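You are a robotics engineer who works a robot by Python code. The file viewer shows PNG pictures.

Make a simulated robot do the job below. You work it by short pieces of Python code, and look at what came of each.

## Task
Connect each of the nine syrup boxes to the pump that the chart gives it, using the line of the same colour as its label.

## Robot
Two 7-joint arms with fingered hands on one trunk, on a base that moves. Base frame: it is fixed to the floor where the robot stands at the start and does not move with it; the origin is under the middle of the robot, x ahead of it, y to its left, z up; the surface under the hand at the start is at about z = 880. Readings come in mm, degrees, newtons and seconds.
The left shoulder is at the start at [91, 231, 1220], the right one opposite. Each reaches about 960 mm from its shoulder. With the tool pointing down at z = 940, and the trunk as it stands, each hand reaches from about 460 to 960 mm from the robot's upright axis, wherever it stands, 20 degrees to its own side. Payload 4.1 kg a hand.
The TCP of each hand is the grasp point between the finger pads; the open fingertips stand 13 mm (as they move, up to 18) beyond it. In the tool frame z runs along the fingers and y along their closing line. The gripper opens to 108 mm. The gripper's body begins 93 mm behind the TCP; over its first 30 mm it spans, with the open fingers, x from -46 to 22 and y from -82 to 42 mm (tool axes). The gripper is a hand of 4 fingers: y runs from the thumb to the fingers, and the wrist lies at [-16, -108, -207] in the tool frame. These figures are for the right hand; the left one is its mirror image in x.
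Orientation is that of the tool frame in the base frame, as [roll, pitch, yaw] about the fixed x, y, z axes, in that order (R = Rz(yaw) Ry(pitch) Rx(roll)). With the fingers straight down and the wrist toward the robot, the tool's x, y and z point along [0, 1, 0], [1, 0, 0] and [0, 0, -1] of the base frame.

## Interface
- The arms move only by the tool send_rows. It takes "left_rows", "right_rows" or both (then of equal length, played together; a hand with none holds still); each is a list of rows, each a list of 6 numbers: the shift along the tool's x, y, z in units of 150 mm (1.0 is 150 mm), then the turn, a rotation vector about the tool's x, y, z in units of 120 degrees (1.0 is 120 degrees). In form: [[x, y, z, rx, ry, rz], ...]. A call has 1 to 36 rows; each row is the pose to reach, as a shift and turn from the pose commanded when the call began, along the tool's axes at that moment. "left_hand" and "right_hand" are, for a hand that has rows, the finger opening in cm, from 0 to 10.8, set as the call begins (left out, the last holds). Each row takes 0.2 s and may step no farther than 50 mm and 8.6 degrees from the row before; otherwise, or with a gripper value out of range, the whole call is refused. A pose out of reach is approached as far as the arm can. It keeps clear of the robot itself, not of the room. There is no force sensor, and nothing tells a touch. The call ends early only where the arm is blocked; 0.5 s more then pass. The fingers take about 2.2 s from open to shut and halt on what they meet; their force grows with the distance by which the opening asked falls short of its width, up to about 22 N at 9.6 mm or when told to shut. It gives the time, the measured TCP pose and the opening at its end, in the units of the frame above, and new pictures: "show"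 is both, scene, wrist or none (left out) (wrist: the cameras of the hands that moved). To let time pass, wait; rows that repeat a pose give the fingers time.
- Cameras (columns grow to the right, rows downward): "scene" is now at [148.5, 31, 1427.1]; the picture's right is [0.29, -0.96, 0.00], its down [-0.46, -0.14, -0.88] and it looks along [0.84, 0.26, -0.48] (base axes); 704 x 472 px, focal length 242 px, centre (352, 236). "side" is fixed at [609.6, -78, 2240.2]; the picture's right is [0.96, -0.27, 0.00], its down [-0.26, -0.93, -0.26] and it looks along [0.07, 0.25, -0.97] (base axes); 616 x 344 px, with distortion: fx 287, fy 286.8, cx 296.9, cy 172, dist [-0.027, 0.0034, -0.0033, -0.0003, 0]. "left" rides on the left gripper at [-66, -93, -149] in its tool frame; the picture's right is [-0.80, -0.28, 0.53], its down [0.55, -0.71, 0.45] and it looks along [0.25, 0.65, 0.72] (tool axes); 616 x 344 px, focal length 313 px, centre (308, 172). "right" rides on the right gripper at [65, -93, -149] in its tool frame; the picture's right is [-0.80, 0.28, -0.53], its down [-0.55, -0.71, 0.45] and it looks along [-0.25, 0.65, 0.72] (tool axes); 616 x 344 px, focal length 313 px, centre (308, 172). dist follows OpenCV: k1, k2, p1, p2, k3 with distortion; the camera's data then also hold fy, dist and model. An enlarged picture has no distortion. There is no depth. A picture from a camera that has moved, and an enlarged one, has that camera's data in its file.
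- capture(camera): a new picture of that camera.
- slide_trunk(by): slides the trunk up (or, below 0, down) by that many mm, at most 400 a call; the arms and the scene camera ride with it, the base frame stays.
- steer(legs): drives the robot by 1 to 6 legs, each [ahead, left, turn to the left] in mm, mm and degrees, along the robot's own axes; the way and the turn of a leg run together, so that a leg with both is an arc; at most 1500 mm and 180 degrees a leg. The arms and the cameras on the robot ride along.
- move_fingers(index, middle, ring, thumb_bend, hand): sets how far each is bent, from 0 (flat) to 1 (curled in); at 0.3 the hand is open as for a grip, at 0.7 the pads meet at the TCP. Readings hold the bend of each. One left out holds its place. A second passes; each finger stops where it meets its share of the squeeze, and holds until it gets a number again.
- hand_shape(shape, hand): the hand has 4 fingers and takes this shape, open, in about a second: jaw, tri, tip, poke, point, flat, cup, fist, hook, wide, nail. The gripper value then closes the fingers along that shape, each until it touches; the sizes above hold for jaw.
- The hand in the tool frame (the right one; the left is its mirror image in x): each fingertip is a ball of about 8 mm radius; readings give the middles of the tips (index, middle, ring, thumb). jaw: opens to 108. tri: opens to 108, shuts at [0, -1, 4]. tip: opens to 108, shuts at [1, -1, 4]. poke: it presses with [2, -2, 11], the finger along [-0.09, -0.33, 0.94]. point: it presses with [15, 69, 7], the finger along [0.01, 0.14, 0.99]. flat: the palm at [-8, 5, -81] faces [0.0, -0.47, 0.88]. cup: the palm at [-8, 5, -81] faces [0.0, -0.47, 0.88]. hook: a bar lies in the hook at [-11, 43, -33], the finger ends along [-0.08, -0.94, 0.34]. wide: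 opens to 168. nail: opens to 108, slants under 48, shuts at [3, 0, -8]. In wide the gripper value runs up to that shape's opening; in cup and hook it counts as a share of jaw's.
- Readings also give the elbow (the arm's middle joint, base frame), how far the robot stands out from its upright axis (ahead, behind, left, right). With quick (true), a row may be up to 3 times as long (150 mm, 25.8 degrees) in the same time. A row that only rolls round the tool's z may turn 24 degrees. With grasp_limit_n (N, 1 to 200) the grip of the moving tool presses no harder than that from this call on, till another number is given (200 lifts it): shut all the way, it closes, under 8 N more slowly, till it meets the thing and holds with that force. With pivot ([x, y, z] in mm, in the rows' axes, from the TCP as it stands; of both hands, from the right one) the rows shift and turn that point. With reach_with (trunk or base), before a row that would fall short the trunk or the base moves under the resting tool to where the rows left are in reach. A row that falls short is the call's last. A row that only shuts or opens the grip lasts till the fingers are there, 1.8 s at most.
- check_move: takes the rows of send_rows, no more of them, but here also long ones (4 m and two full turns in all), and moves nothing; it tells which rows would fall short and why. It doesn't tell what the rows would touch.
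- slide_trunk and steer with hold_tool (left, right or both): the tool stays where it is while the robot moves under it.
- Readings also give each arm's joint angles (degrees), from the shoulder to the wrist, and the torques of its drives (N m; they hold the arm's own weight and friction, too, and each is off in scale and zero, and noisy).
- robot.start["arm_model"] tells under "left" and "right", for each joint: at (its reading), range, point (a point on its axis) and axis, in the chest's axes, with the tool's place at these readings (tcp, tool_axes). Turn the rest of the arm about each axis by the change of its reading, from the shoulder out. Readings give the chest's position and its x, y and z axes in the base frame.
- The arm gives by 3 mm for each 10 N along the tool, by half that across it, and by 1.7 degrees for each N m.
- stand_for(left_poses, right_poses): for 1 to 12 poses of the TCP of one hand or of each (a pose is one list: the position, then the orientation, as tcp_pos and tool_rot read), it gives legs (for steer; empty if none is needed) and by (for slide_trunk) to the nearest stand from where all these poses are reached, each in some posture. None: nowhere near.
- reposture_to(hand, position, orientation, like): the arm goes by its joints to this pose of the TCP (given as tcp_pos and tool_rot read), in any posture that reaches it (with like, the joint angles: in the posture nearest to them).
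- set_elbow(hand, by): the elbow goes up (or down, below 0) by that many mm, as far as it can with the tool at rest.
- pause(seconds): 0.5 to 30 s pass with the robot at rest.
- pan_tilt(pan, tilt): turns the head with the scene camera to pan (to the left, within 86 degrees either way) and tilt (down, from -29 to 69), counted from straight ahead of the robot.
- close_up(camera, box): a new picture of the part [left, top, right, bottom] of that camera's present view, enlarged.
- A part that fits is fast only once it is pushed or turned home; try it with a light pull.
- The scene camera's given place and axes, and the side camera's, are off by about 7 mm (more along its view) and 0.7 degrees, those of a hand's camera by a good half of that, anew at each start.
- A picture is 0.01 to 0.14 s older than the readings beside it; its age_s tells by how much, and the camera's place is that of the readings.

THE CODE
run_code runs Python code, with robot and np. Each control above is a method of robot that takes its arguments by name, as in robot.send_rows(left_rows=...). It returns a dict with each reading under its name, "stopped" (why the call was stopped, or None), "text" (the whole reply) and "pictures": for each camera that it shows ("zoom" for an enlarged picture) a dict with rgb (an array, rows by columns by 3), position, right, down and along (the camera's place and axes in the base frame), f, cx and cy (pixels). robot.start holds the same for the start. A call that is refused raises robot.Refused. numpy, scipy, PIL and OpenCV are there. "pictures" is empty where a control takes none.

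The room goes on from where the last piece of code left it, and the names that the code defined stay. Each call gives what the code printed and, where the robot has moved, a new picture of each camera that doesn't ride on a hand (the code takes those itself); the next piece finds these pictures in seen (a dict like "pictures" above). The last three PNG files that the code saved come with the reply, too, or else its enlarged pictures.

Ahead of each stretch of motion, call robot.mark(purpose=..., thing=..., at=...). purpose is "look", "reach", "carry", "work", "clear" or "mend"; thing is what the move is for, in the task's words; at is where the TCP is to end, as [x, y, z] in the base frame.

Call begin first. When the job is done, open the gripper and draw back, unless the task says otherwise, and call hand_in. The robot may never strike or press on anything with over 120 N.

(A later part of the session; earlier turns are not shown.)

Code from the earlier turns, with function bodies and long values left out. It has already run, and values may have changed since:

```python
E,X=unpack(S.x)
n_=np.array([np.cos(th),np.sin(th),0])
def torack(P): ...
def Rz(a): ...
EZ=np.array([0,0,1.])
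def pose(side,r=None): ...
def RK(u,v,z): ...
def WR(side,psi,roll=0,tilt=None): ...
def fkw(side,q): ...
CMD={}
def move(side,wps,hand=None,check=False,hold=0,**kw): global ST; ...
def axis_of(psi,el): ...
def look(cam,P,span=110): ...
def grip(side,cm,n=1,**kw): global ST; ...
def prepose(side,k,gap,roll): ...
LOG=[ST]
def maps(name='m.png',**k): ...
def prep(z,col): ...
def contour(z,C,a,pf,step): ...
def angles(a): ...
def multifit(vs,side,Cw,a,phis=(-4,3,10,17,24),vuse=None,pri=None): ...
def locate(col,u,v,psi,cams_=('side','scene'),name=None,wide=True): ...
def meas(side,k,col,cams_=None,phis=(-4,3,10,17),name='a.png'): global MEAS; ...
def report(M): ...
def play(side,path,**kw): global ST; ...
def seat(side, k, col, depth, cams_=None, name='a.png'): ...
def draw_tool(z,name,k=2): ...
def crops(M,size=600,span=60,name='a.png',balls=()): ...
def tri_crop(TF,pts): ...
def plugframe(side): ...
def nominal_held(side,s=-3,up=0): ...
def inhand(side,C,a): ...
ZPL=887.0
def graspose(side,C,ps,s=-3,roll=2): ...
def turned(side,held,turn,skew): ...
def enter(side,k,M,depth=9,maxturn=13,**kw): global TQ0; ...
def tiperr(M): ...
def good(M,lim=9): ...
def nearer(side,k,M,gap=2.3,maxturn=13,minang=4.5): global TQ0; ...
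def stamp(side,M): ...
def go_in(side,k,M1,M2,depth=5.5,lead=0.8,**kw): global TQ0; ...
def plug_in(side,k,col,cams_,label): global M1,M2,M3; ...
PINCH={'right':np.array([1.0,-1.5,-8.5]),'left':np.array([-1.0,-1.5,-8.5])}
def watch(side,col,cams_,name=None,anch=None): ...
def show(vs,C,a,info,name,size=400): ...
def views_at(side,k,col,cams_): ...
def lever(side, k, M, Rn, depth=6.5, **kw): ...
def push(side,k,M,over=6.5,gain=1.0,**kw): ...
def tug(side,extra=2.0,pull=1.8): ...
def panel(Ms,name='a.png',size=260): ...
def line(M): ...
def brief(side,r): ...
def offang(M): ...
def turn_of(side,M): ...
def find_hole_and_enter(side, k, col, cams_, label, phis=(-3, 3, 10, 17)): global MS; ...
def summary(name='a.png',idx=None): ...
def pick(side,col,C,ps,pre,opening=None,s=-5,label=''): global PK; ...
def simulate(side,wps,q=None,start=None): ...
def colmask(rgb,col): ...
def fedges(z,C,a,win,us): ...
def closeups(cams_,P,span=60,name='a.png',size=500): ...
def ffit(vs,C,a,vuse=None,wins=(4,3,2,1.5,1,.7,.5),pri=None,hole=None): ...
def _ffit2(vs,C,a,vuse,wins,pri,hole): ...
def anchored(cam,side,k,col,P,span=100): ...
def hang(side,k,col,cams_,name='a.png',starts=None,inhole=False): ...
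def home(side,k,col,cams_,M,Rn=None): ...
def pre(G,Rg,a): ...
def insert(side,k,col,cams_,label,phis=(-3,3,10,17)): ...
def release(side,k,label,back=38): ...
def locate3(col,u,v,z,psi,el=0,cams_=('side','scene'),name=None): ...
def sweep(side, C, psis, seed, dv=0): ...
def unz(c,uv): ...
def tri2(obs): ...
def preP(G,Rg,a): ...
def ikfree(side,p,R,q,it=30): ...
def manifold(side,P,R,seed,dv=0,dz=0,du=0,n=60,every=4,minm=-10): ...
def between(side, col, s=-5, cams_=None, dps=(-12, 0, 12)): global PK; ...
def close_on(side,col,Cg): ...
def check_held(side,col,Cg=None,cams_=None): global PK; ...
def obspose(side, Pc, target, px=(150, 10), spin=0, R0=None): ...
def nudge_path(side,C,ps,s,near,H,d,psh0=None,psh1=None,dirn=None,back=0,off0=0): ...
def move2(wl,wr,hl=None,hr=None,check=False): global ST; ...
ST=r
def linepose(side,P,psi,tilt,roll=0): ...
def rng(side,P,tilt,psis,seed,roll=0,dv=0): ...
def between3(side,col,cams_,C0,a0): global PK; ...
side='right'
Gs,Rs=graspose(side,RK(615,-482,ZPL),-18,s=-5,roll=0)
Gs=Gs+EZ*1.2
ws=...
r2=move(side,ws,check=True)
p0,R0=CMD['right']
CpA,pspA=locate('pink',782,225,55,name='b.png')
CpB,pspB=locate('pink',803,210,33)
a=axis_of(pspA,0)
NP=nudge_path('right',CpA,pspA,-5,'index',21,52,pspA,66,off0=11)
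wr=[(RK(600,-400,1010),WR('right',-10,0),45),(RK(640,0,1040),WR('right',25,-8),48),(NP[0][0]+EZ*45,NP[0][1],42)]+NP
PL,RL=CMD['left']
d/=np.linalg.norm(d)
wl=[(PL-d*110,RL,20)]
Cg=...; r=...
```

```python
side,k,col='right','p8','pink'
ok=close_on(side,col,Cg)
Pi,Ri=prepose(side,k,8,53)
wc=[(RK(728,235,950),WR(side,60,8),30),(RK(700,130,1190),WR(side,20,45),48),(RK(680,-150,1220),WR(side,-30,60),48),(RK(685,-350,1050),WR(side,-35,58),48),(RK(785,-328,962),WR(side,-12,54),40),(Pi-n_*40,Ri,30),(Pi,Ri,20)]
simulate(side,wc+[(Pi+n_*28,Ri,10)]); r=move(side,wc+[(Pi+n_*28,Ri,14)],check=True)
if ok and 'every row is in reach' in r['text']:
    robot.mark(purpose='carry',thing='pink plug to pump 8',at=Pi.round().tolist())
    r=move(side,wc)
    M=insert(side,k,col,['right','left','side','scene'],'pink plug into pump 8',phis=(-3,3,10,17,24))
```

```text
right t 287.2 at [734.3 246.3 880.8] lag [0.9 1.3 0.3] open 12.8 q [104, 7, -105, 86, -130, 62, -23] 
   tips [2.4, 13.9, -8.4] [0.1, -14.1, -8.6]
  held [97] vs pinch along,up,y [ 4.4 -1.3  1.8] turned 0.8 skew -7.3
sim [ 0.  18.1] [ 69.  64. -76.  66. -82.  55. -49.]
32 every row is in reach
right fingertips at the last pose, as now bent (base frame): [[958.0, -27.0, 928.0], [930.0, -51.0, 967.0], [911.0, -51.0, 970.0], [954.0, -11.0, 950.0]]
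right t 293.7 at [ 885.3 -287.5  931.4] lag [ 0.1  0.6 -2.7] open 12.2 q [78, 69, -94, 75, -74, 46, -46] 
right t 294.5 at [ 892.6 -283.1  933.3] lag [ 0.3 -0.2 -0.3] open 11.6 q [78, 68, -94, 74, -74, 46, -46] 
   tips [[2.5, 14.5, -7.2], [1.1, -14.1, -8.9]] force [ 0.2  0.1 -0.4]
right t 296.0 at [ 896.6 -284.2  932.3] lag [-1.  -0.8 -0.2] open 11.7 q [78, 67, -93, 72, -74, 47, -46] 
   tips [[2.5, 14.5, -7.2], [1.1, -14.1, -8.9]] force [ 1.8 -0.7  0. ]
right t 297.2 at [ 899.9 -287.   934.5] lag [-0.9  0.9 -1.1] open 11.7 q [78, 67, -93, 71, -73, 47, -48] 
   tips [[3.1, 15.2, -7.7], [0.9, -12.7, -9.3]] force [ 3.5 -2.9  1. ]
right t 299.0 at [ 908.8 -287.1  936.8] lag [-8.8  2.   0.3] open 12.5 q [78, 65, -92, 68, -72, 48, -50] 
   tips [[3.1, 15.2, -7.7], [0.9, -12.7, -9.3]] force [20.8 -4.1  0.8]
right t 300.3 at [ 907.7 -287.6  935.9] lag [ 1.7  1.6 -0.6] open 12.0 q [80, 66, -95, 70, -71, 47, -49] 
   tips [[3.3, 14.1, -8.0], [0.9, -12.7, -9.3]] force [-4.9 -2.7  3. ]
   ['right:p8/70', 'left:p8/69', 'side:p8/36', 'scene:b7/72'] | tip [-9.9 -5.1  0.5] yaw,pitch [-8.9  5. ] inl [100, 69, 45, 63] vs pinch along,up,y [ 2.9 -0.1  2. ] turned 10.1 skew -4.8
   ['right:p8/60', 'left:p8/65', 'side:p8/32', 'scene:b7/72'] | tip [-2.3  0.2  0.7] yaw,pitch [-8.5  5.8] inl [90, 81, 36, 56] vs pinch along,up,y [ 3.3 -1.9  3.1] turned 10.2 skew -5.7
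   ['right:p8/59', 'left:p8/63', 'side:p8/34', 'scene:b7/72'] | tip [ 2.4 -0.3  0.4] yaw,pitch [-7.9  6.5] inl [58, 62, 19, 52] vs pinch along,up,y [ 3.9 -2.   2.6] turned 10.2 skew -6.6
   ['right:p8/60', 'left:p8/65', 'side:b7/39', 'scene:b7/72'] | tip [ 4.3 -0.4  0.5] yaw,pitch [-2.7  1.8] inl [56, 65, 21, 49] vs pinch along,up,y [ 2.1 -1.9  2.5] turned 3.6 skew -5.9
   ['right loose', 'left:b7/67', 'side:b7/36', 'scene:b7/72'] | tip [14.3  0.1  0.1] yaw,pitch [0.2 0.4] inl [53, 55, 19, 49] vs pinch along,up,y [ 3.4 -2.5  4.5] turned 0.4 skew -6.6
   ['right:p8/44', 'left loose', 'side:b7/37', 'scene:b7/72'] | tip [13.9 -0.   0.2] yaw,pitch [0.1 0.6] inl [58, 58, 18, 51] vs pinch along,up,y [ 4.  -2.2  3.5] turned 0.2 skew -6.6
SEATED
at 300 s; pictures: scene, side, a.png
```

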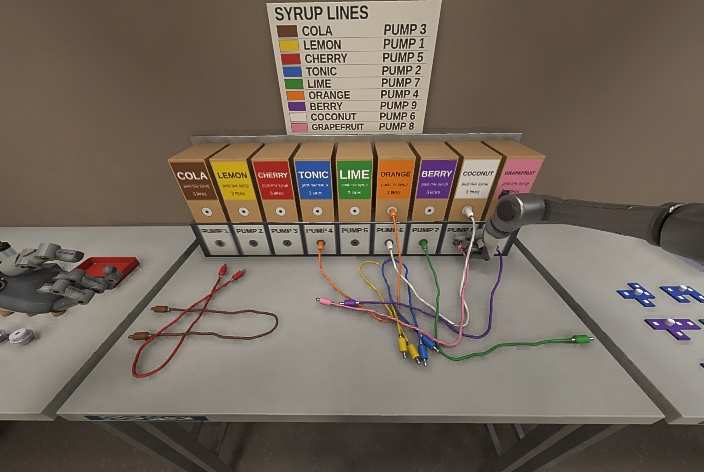

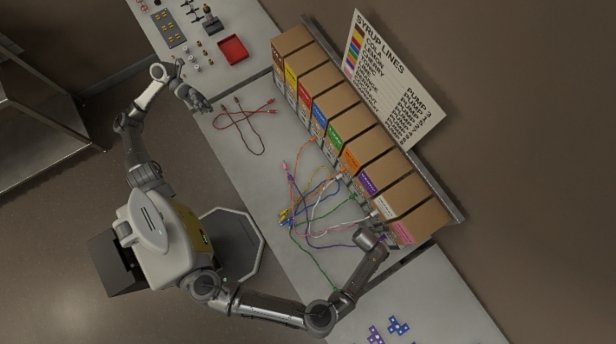

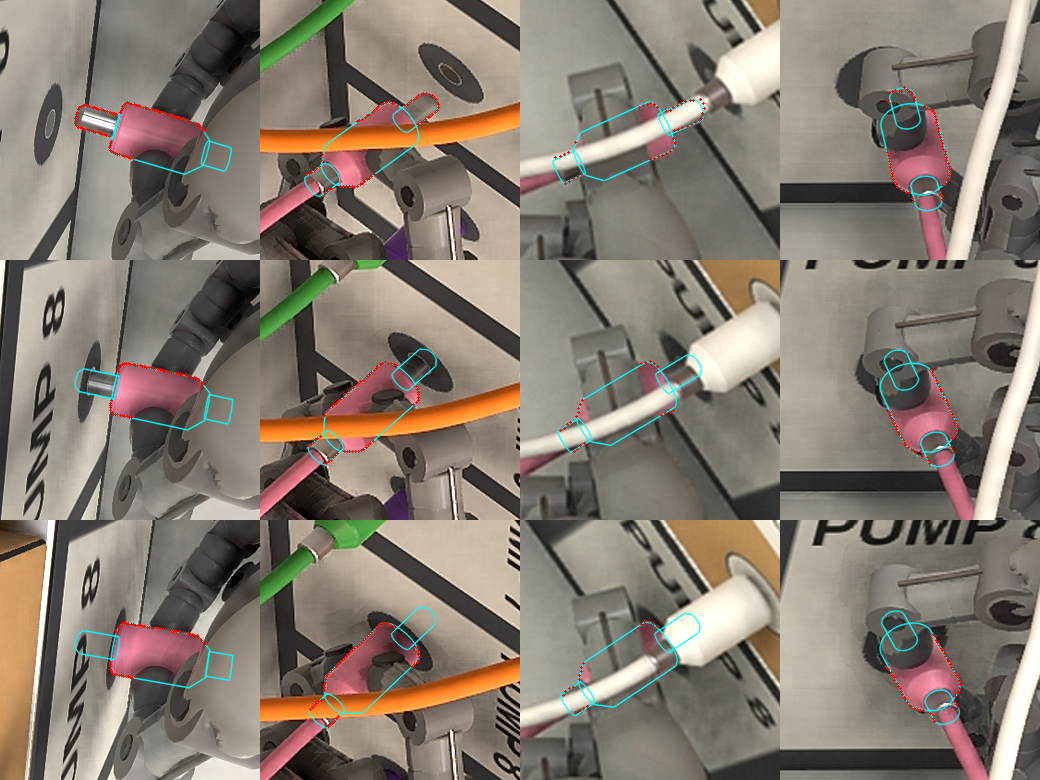

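```python
release('right','p8','pink plug in pump 8')
maps(u=(440,935))
closeups(['scene','side','left'],RK(700,60,ZPL),220); closeups(['scene','side'],RK(620,-100,ZPL),220,name='b.png')
```

```text
right t 301.8 at [ 906.1 -289.2  936.4] lag [ 0.1  0.  -0.1] open 29.2 q [79, 67, -95, 70, -71, 47, -49] 
   tips [1.0, 22.1, -8.0] [-0.5, -23.2, -8.9]
right t 303.3 at [ 885.3 -314.4  957.4] lag [-0.7 -0.8 -0.2] open 29.2 q [80, 72, -94, 74, -71, 48, -50]
at 303 s; pictures: scene, side, m.png, a.png, b.png
```

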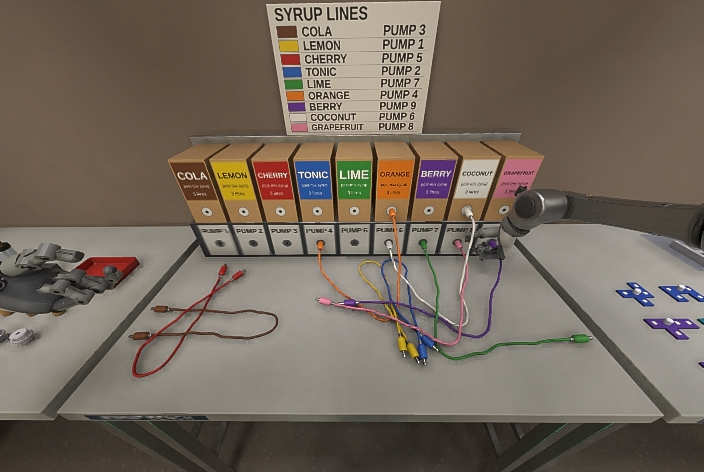

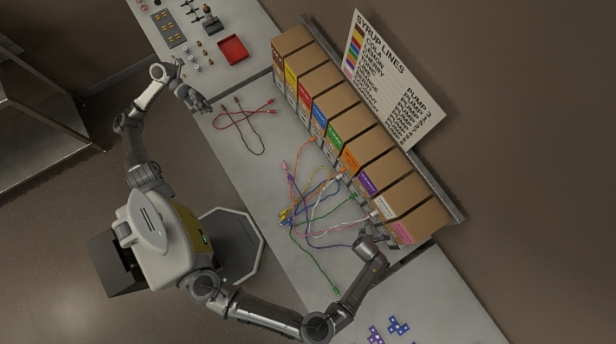

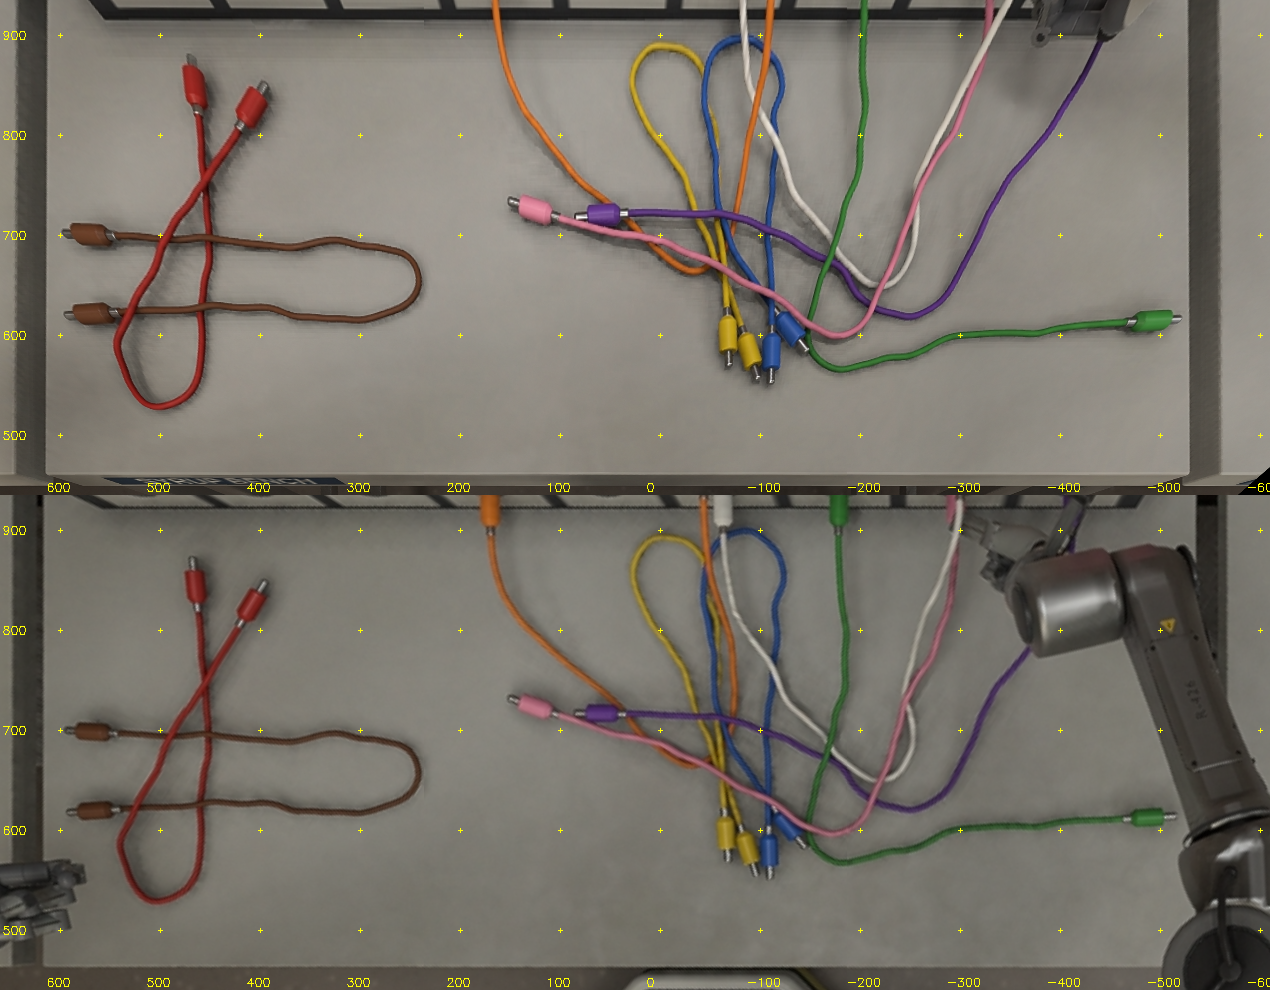

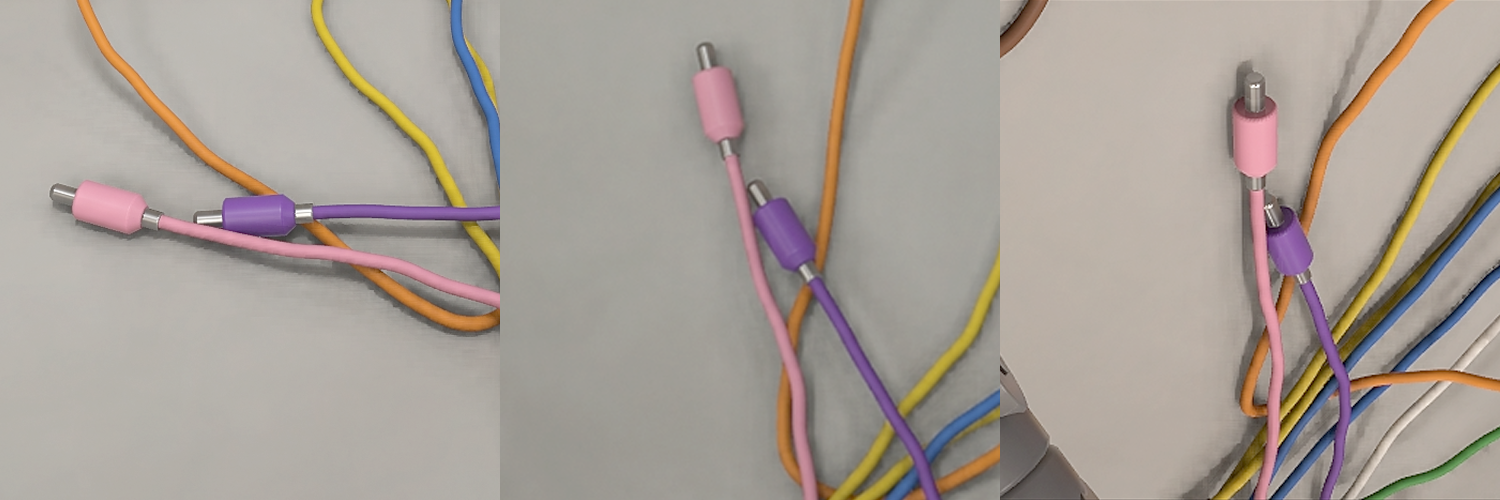

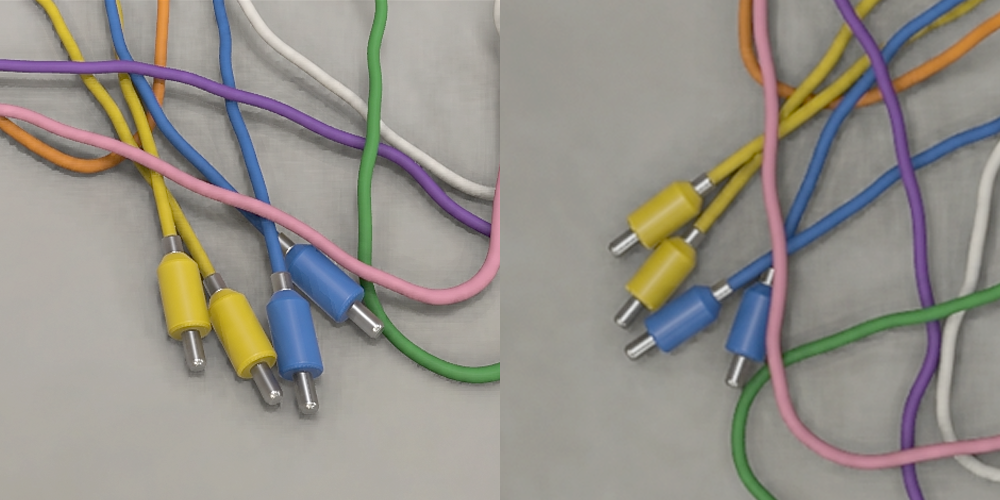

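```python
def between(side,col,s=-5,cams_=None,dps=(-12,0,12)):
    global PK
    p,R=pose(side); A,U=plugframe(side); a0=R@A; ps0=angles(a0)[0]; C0=p+R@PINCH[side]-axis_of(ps0,0)*s; C0[2]=ZPL
    vs=[prep(look(c,C0,90),col) for c in (cams_ or [side])]; out=[]
    for ds in(-7,0,7):
        for dl in(-5,0,5):
            for dp in dps:
                a=axis_of(ps0+dp,0); out.append(ffit(vs,C0+a*ds+np.cross(EZ,a)*dl,a,pri=[(EZ,C0,0.5),(EZ,None,0.02)],wins=(4,3,2,1.5,1,.7,.5)))
    Cg,ag,inl,info=max(out,key=lambda o:sum(o[2])); PK=dict(vs=vs,C=Cg,a=ag,info=info)
    ct=R.T@(Cg-p)-PINCH[side]; sk=np.degrees(np.arcsin((R.T@ag)[1])); print('  between',inl,inhand(side,Cg,ag),torack(Cg).round(1),round(angles(ag)[0],1))
    ok=inl[0]>=60 and -3.5<ct@A+s<4.0 and abs(ct[1])<9.5 and abs(sk)<15 and (p-CMD[side][0])[2]<2.9
    return ok,Cg,ag
CpB,pspB=locate('pink',725,125,73,name='c.png')
NP=nudge_path('right',CpB,pspB,-5,'index',20,62,pspB,90,off0=5)
wr=[(RK(790,-345,1000),WR('right',0,50),35),(RK(660,-290,1050),WR('right',15,30),45),(RK(660,20,1030),WR('right',58,-5),48),(NP[0][0]+EZ*35,NP[0][1],40)]+NP
simulate('right',wr); r=move('right',wr,check=True)
if 'every row is in reach' in r['text']:
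    robot.mark(purpose='reach',thing='second pink plug',at=NP[-1][0].round().tolist())
    r=move('right',wr)
    ok,Cg,ag=between('right','pink')
    if ok: ok=close_on('right','pink',Cg)
    print(ok); panel([PK],'b.png',400); closeups(['right','left','scene'],Cg,170)
```

```text
pink [723.6 124.2 887.1] 71.3 inliers [69, 121]
sim [0.  3.5] [  89.   33.  -96.  115. -149.   57.  -44.]
31 every row is in reach
right fingertips at the last pose, as now bent (base frame): [[617.0, 322.0, 888.0], [601.0, 284.0, 919.0], [603.0, 264.0, 917.0], [575.0, 308.0, 888.0]]
right t 309.8 at [662.  134.7 881.8] lag [-0.3  1.5  1.2] open 28.7 q [96, 30, -104, 115, -151, 55, -33] 
  between [105] vs pinch along,up,y [-2.7 -2.5  8.2] turned 0.3 skew -5.2 [668.6 128.3 887.1] 95.0
False
at 310 s; pictures: scene, side, c.png, b.png, a.png
```

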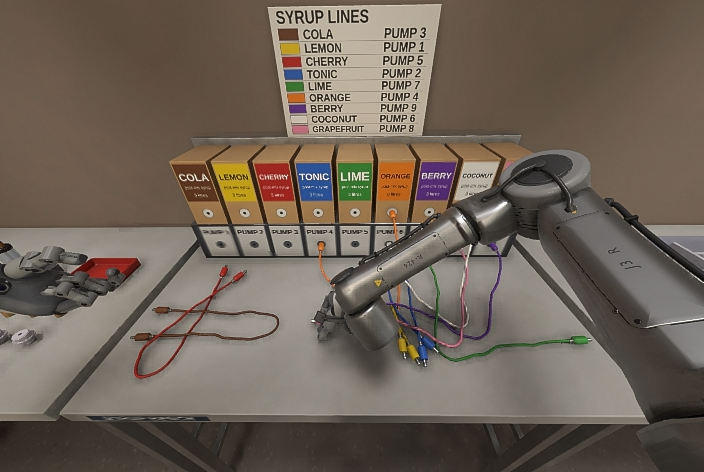

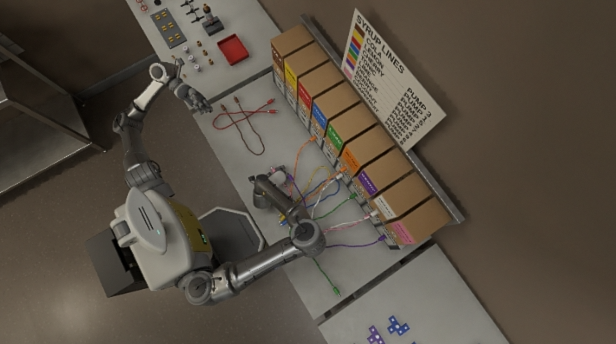

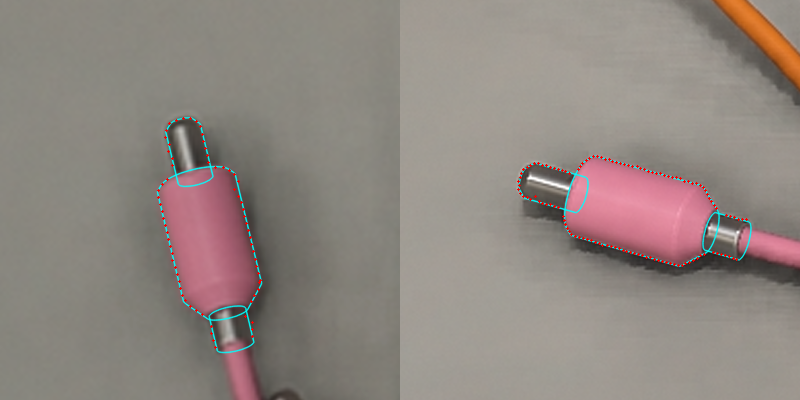

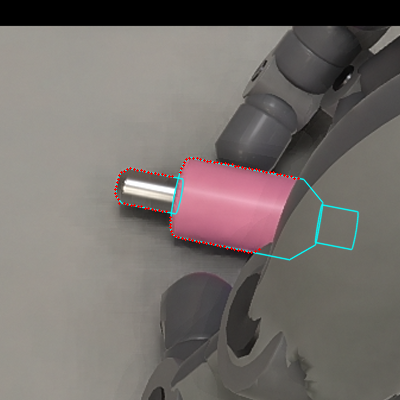

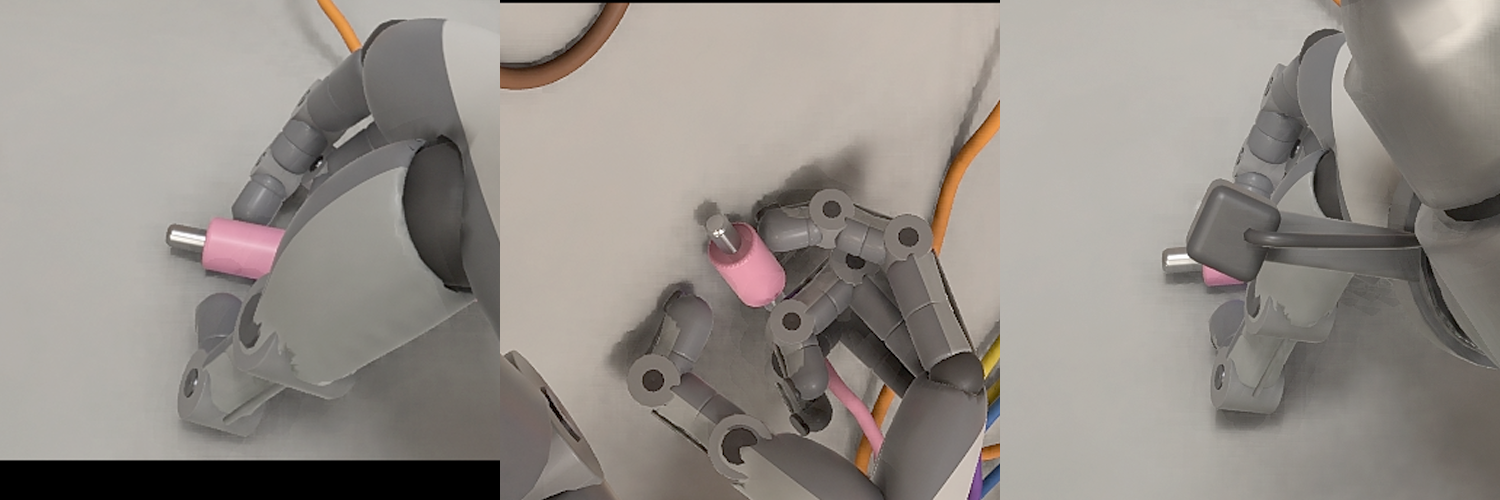

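```python
def recentre(side,Cg,ag,s=-5):
    p0,R0=CMD[side]; p,R=pose(side); A,U=plugframe(side); a0=R@A; a0[2]=0; a0/=np.linalg.norm(a0)
    d=Cg+ag*s-(p+R@PINCH[side]); d[2]=0; al=d@a0; lat=d-a0*al; lat-=R[:,1]*1.5
    ps=angles(ag)[0]-angles(a0)[0]; ps=(ps+180)%360-180; Rn=Rz(ps*0.6)@R0
    Pn=p0+R0@PINCH[side]+a0*al+lat*0.8-Rn@PINCH[side]
    return move(side,[(p0+lat*0.7+a0*al*0.3+EZ*1.5,R0,9),(Pn,Rn,9)])
side,k,col='right','b9','pink'
recentre(side,Cg,ag); ok=close_on(side,col,Cg)
Pi,Ri=prepose(side,k,7,70)
wc=[(RK(665,125,960),WR(side,85,8),30),(RK(660,40,1180),WR(side,40,45),48),(RK(660,-220,1250),WR(side,-5,68),48),(RK(720,-415,1130),WR(side,-10,70),48),(Pi-n_*55,Ri,40),(Pi,Ri,20)]
simulate(side,wc+[(Pi+n_*28,Ri,10)]); r=move(side,wc+[(Pi+n_*28,Ri,14)],check=True)
if ok and 'every row is in reach' in r['text']:
    robot.mark(purpose='carry',thing='pink plug to the GRAPEFRUIT box',at=Pi.round().tolist())
    r=move(side,wc)
    M=insert(side,k,col,['right','left','side','scene'],'pink plug into the GRAPEFRUIT box',phis=(-3,3,10,17,24))
```

```text
right t 310.6 at [667.1 126.8 882.3] lag [-0.6  1.3  1.7] open 29.4 q [98, 32, -106, 115, -151, 49, -35] 
right t 313.0 at [666.9 125.8 880.3] lag [-0.8  0.3 -0.3] open 14.1 q [97, 32, -106, 115, -152, 49, -35] 
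   tips [1.9, 13.3, -7.7] [1.0, -15.4, -9.3]
  held [99] vs pinch along,up,y [ 5.1 -0.9  1.6] turned 0.4 skew -3.2
sim [ 0.  18.3] [ 69.  71. -72.  50. -52.  66. -77.]
31 every row is in reach
right fingertips at the last pose, as now bent (base frame): [[991.0, -130.0, 1047.0], [964.0, -172.0, 1078.0], [945.0, -174.0, 1080.0], [989.0, -121.0, 1073.0]]
right t 319.3 at [ 886.9 -399.3 1055.6] lag [ 0.2 -0.1 -0.2] open 14.5 q [89, 79, -114, 65, -25, 52, -86] 
right t 320.8 at [ 894.2 -394.  1053.8] lag [ 2.   1.  -0.8] open 14.3 q [90, 75, -115, 59, -24, 58, -85] 
   tips [[1.9, 13.3, -7.7], [0.7, -14.8, -9.3]] force [-0.4 -0.8  1. ]
right t 322.5 at [ 897.1 -393.4 1055.1] lag [0.4 0.6 0.1] open 14.2 q [89, 74, -115, 58, -24, 58, -85] 
   tips [[1.9, 13.3, -7.7], [0.7, -14.8, -9.3]] force [ 0.8 -0.6  0.4]
right t 323.8 at [ 901.6 -397.8 1055.9] lag [ 0.9  1.9 -0.8] open 13.1 q [89, 74, -114, 56, -24, 60, -86] 
   tips [[2.7, 13.4, -8.3], [1.2, -13.9, -9.8]] force [ 1.8 -1.8  1.2]
right t 325.4 at [ 910.  -399.5 1057. ] lag [-5.7  0.3 -0.9] open 13.0 q [88, 71, -114, 51, -23, 62, -86] 
   tips [[2.7, 13.4, -8.3], [1.2, -13.9, -9.8]] force [16.8 -2.4  1.8]
   ['right:b9/72', 'left loose', 'side:b9/42', 'scene:b9/60'] | tip [-8.9 -4.8  3.2] yaw,pitch [-8.3  6.5] inl [101, 89, 50, 76] vs pinch along,up,y [ 3.5 -1.   1.8] turned 10.1 skew -6.5
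   ['right:b9/63', 'left loose', 'side:b9/45', 'scene loose'] | tip [-1.5 -0.2 -0.7] yaw,pitch [-9.8  3.4] inl [98, 92, 49, 70] vs pinch along,up,y [ 3.3 -1.2  2.3] turned 12.8 skew -6.4
   ['right:b9/64', 'left loose', 'side:b9/44', 'scene loose'] | tip [2.1 0.1 0.7] yaw,pitch [-10.4   4.1] inl [59, 66, 29, 58] vs pinch along,up,y [ 4.1 -1.3  2.5] turned 13.6 skew -6.9
   ['right:b9/59', 'left loose', 'side:b9/45', 'scene loose'] | tip [6.5 0.1 0.5] yaw,pitch [-0.2  2.8] inl [58, 69, 28, 61] vs pinch along,up,y [ 3.5 -0.8  3.2] turned 3.6 skew -9.4
   ['right loose', 'left loose', 'side loose', 'scene loose'] | tip [12.5  0.1 -0.1] yaw,pitch [ 0.4 -1.2] inl [47, 66, 29, 58] vs pinch along,up,y [ 1.1 -2.1  2.6] turned 1.9 skew -5.8
NOT YET
at 325 s; pictures: scene, side, a.png
```

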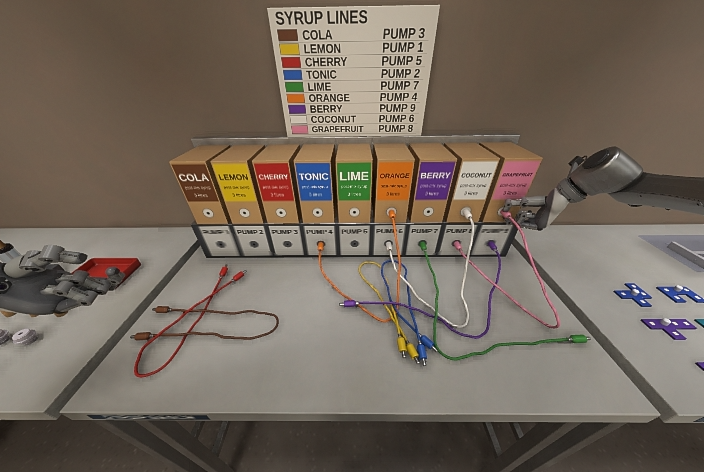

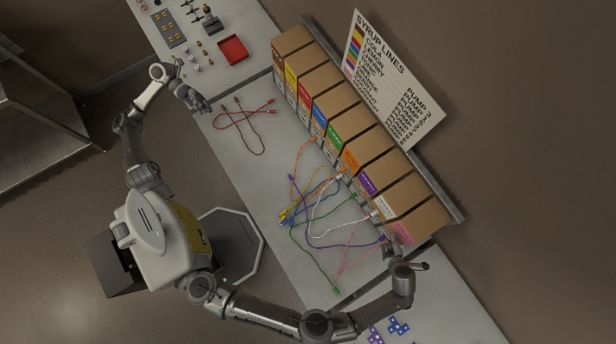

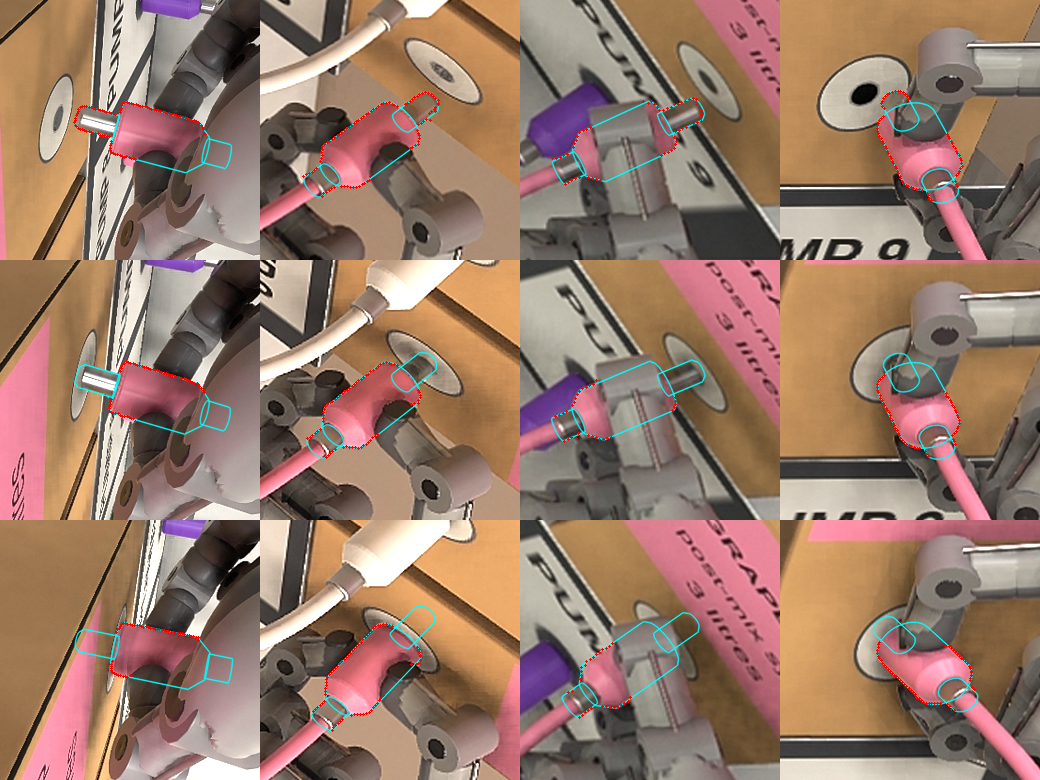

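```python
closeups(['right','side','left'],X['b9']-n_*8,45)
closeups(['side','left'],X['b8']-n_*8,45,name='b.png')
brief('right',robot.pause(seconds=0.5)) if False else None
M=hang('right','b9','pink',['right','left','side','scene'],starts=[(0,0,d) for d in(11,13,14)],inhole=True); line(M)
```

```text
['right loose', 'left loose', 'side loose', 'scene loose'] | tip [12.5  0.1 -0.1] yaw,pitch [ 0.4 -1.2] inl [46, 66, 30, 59] vs pinch along,up,y [ 1.1 -2.1  2.6] turned 1.9 skew -5.8
at 325 s; pictures: a.png, b.png
```

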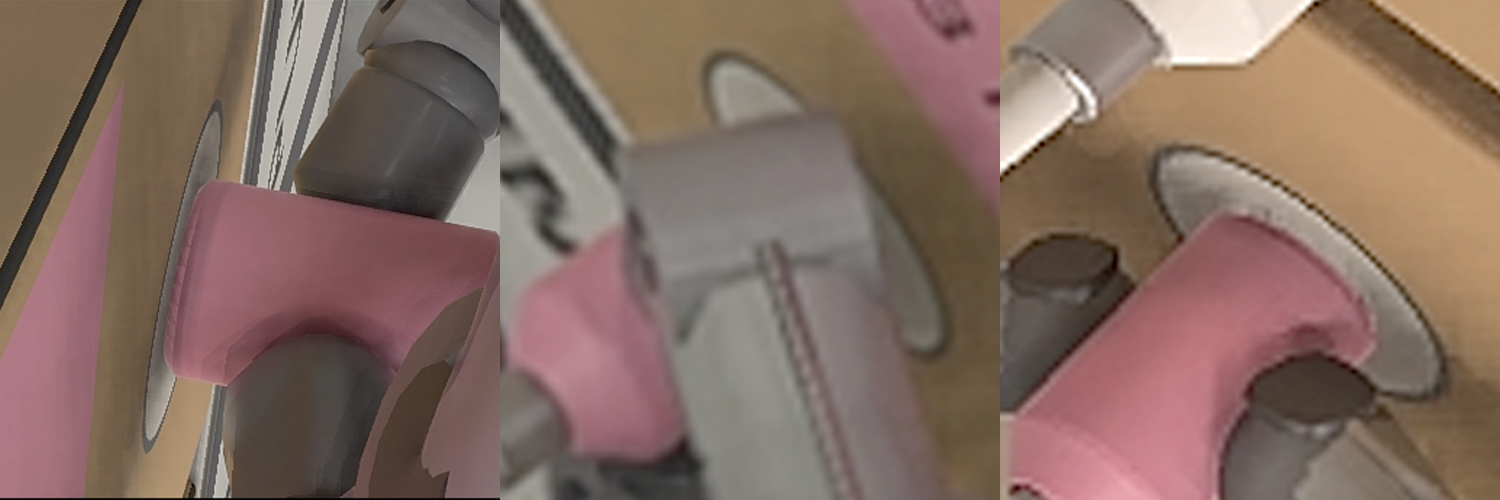

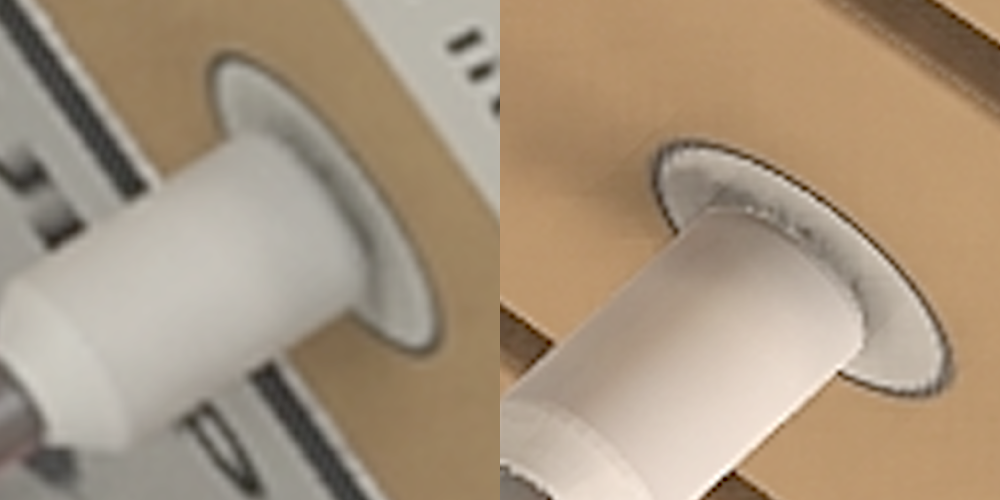

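```python
robot.mark(purpose='work',thing='pink plug into the GRAPEFRUIT box',at=CMD['right'][0].round().tolist())
tug('right',extra=2.0,pull=2.5)
M=hang('right','b9','pink',['right','left','side','scene'],starts=[(0,0,d) for d in(11,13,14)],inhole=True); line(M)
closeups(['right','side','left'],X['b9']-n_*8,45)
```

```text
right t 326.7 at [ 908.8 -398.5 1056.3] lag [ 2.3  1.3 -1.6] open 12.7 q [88, 73, -114, 54, -23, 60, -86] 
   tips [[1.7, 13.3, -7.6], [1.2, -13.9, -9.8]] force [-4.3  0.4  1. ]
   ['right:b9/45', 'left loose', 'side loose', 'scene loose'] | tip [13.8 -0.1 -0. ] yaw,pitch [-0.2 -0.2] inl [56, 65, 28, 57] vs pinch along,up,y [ 3.5 -1.   2.4] turned 2.5 skew -6.4
at 327 s; pictures: scene, side, a.png
```

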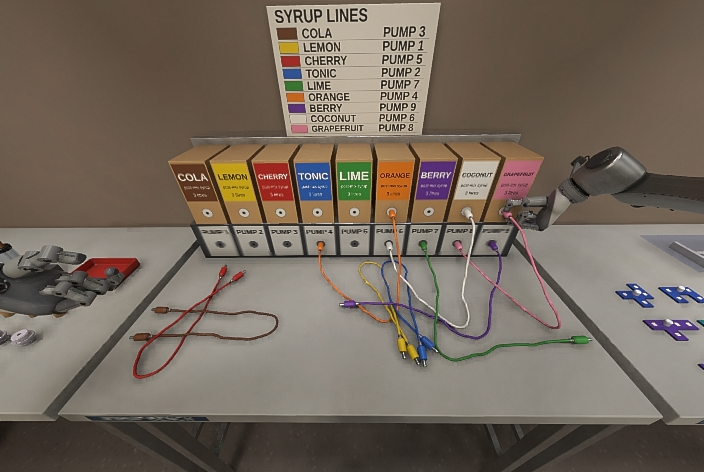

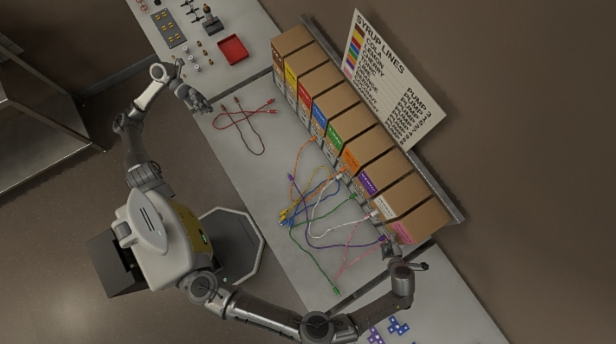

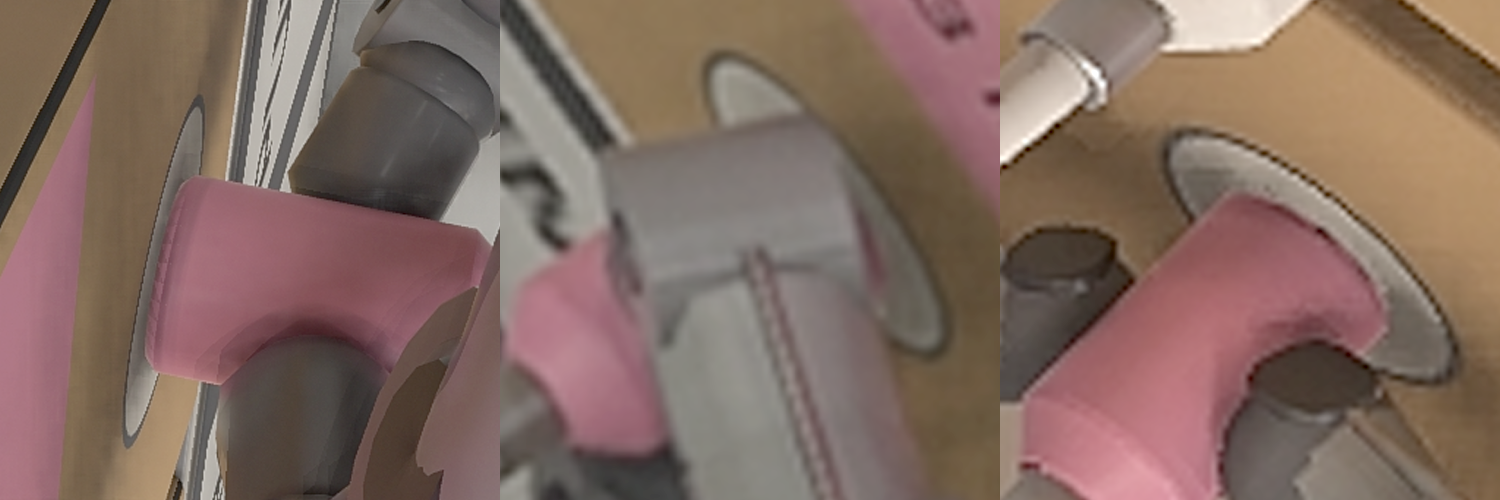

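```python
release('right','b9','pink plug in the GRAPEFRUIT box')
def nudge_path(side,C,ps,s,near,H,d,psh0=None,psh1=None,dirn=None,back=0,off0=0,tilt=None):
    rho=np.degrees(np.arcsin((H-0.5)/80)); h0=41*np.sin(np.radians(rho))-1.5; sg=1 if near=='thumb' else -1
    psh0=ps if psh0 is None else psh0; psh1=psh0 if psh1 is None else psh1
    C=np.r_[C[:2],ZPL]; G0,R0=graspose(side,C,ps,s=s,roll=0); pin0=G0+R0@PINCH[side]
    away=(WR(side,(ps+psh1)/2,0)[:,1]*sg) if dirn is None else axis_of(dirn,0)
    def P(f,roll,h):
        R=WR(side,psh0+(psh1-psh0)*f,roll*sg,tilt); return pin0+away*(off0+(d-off0)*f)+EZ*h-axis_of(ps,0)*back*f-R@PINCH[side],R
    return [(*P(0,rho,h0+20),20),(*P(0,rho,h0+1.2),8),(*P(0.1,rho,h0+1.2),5),(*P(0.8,rho*0.85,h0*0.85+1.2),10),(*P(1,0,0),7)]
Cq,aq=locate3('purple',719,56,888,91,0,name='c.png'); psq=angles(aq)[0]
NP=nudge_path('right',Cq,psq,-5,'index',17,57,psq,108,off0=3,back=3,tilt=26)
wr=[(RK(770,-400,1120),WR('right',10,55),42),(RK(660,-200,1100),WR('right',50,20),48),(NP[0][0]+EZ*70-n_*15,NP[0][1],45)]+NP
simulate('right',wr); r=move('right',wr,check=True); closeups(['scene','side'],RK(700,20,ZPL),200)
```

```text
right t 328.8 at [ 907.  -401.2 1057.6] lag [ 0.5 -1.4 -0.3] open 30.2 q [88, 73, -114, 54, -24, 61, -86] 
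   tips [1.2, 23.8, -8.1] [-0.3, -23.5, -8.4]
right t 329.7 at [ 887.1 -428.9 1072.1] lag [-0.8  1.1  0.7] open 30.4 q [89, 76, -113, 54, -24, 64, -88] 
purple [715.8  57.1 889.8] [87.6 -8.7] inliers [68, 128]
sim [0.  5.6] [  64.   50.  -72.  114. -131.   47. -102.]
30 every row is in reach
right fingertips at the last pose, as now bent (base frame): [[639.0, 244.0, 888.0], [633.0, 205.0, 922.0], [641.0, 188.0, 922.0], [602.0, 217.0, 888.0]]
at 330 s; pictures: scene, side, c.png, a.png
```

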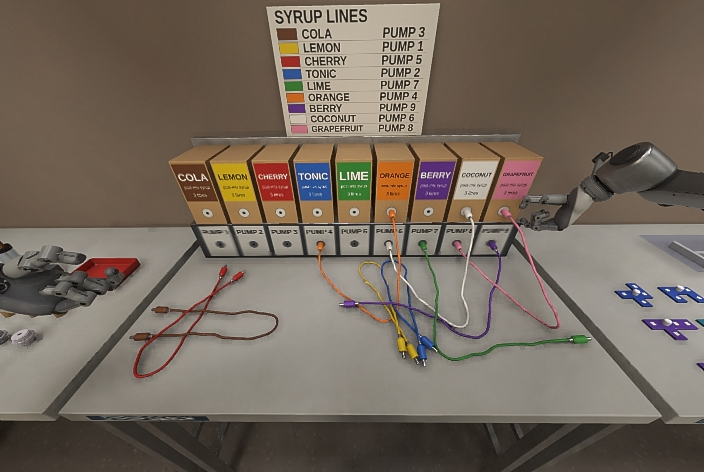

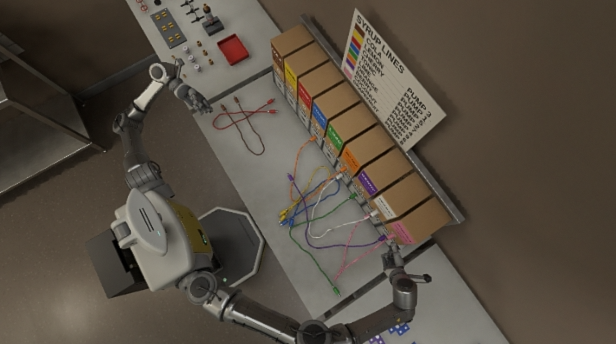

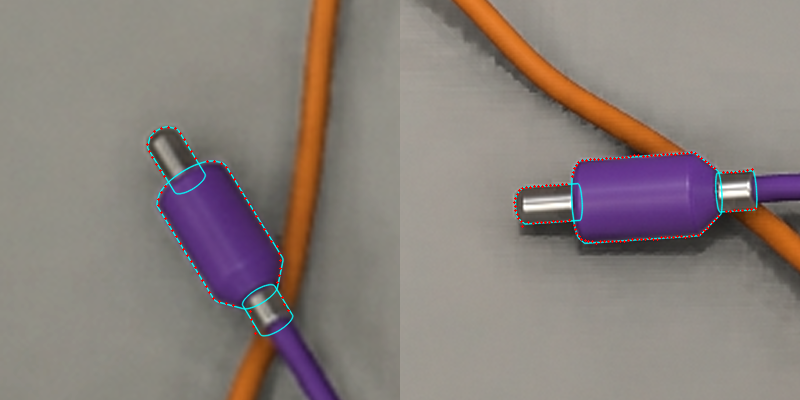

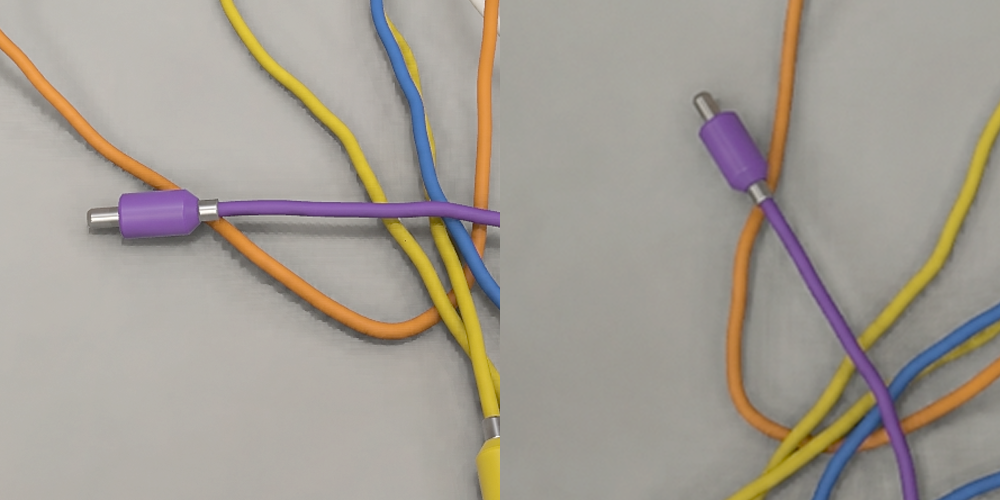

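```python
robot.mark(purpose='reach',thing='second purple plug',at=NP[-1][0].round().tolist())
r=move('right',wr)
ok,Cg,ag=between('right','purple')
if ok: ok=close_on('right','purple',Cg)
print(ok); panel([PK],'b.png',400); closeups(['right','left','scene'],Cg,170)
```

```text
right t 336.2 at [658.2  45.9 881.1] lag [-1.4  1.4  0.9] open 29.1 q [96, 46, -108, 117, -147, 33, -60] 
  between [123] vs pinch along,up,y [ 4.3 -1.7  8.9] turned 5.9 skew -8.8 [664.9  49.4 887. ] 116.7
right t 337.9 at [658.7  46.  880.8] lag [-0.9  1.4  0.6] open 12.8 q [96, 46, -108, 117, -147, 33, -60] 
   tips [1.4, 14.5, -8.1] [0.5, -13.5, -8.6]
  held [95] vs pinch along,up,y [ 3.8 -1.5  3.5] turned 5.4 skew -12.5
True
at 338 s; pictures: scene, side, b.png, a.png
```

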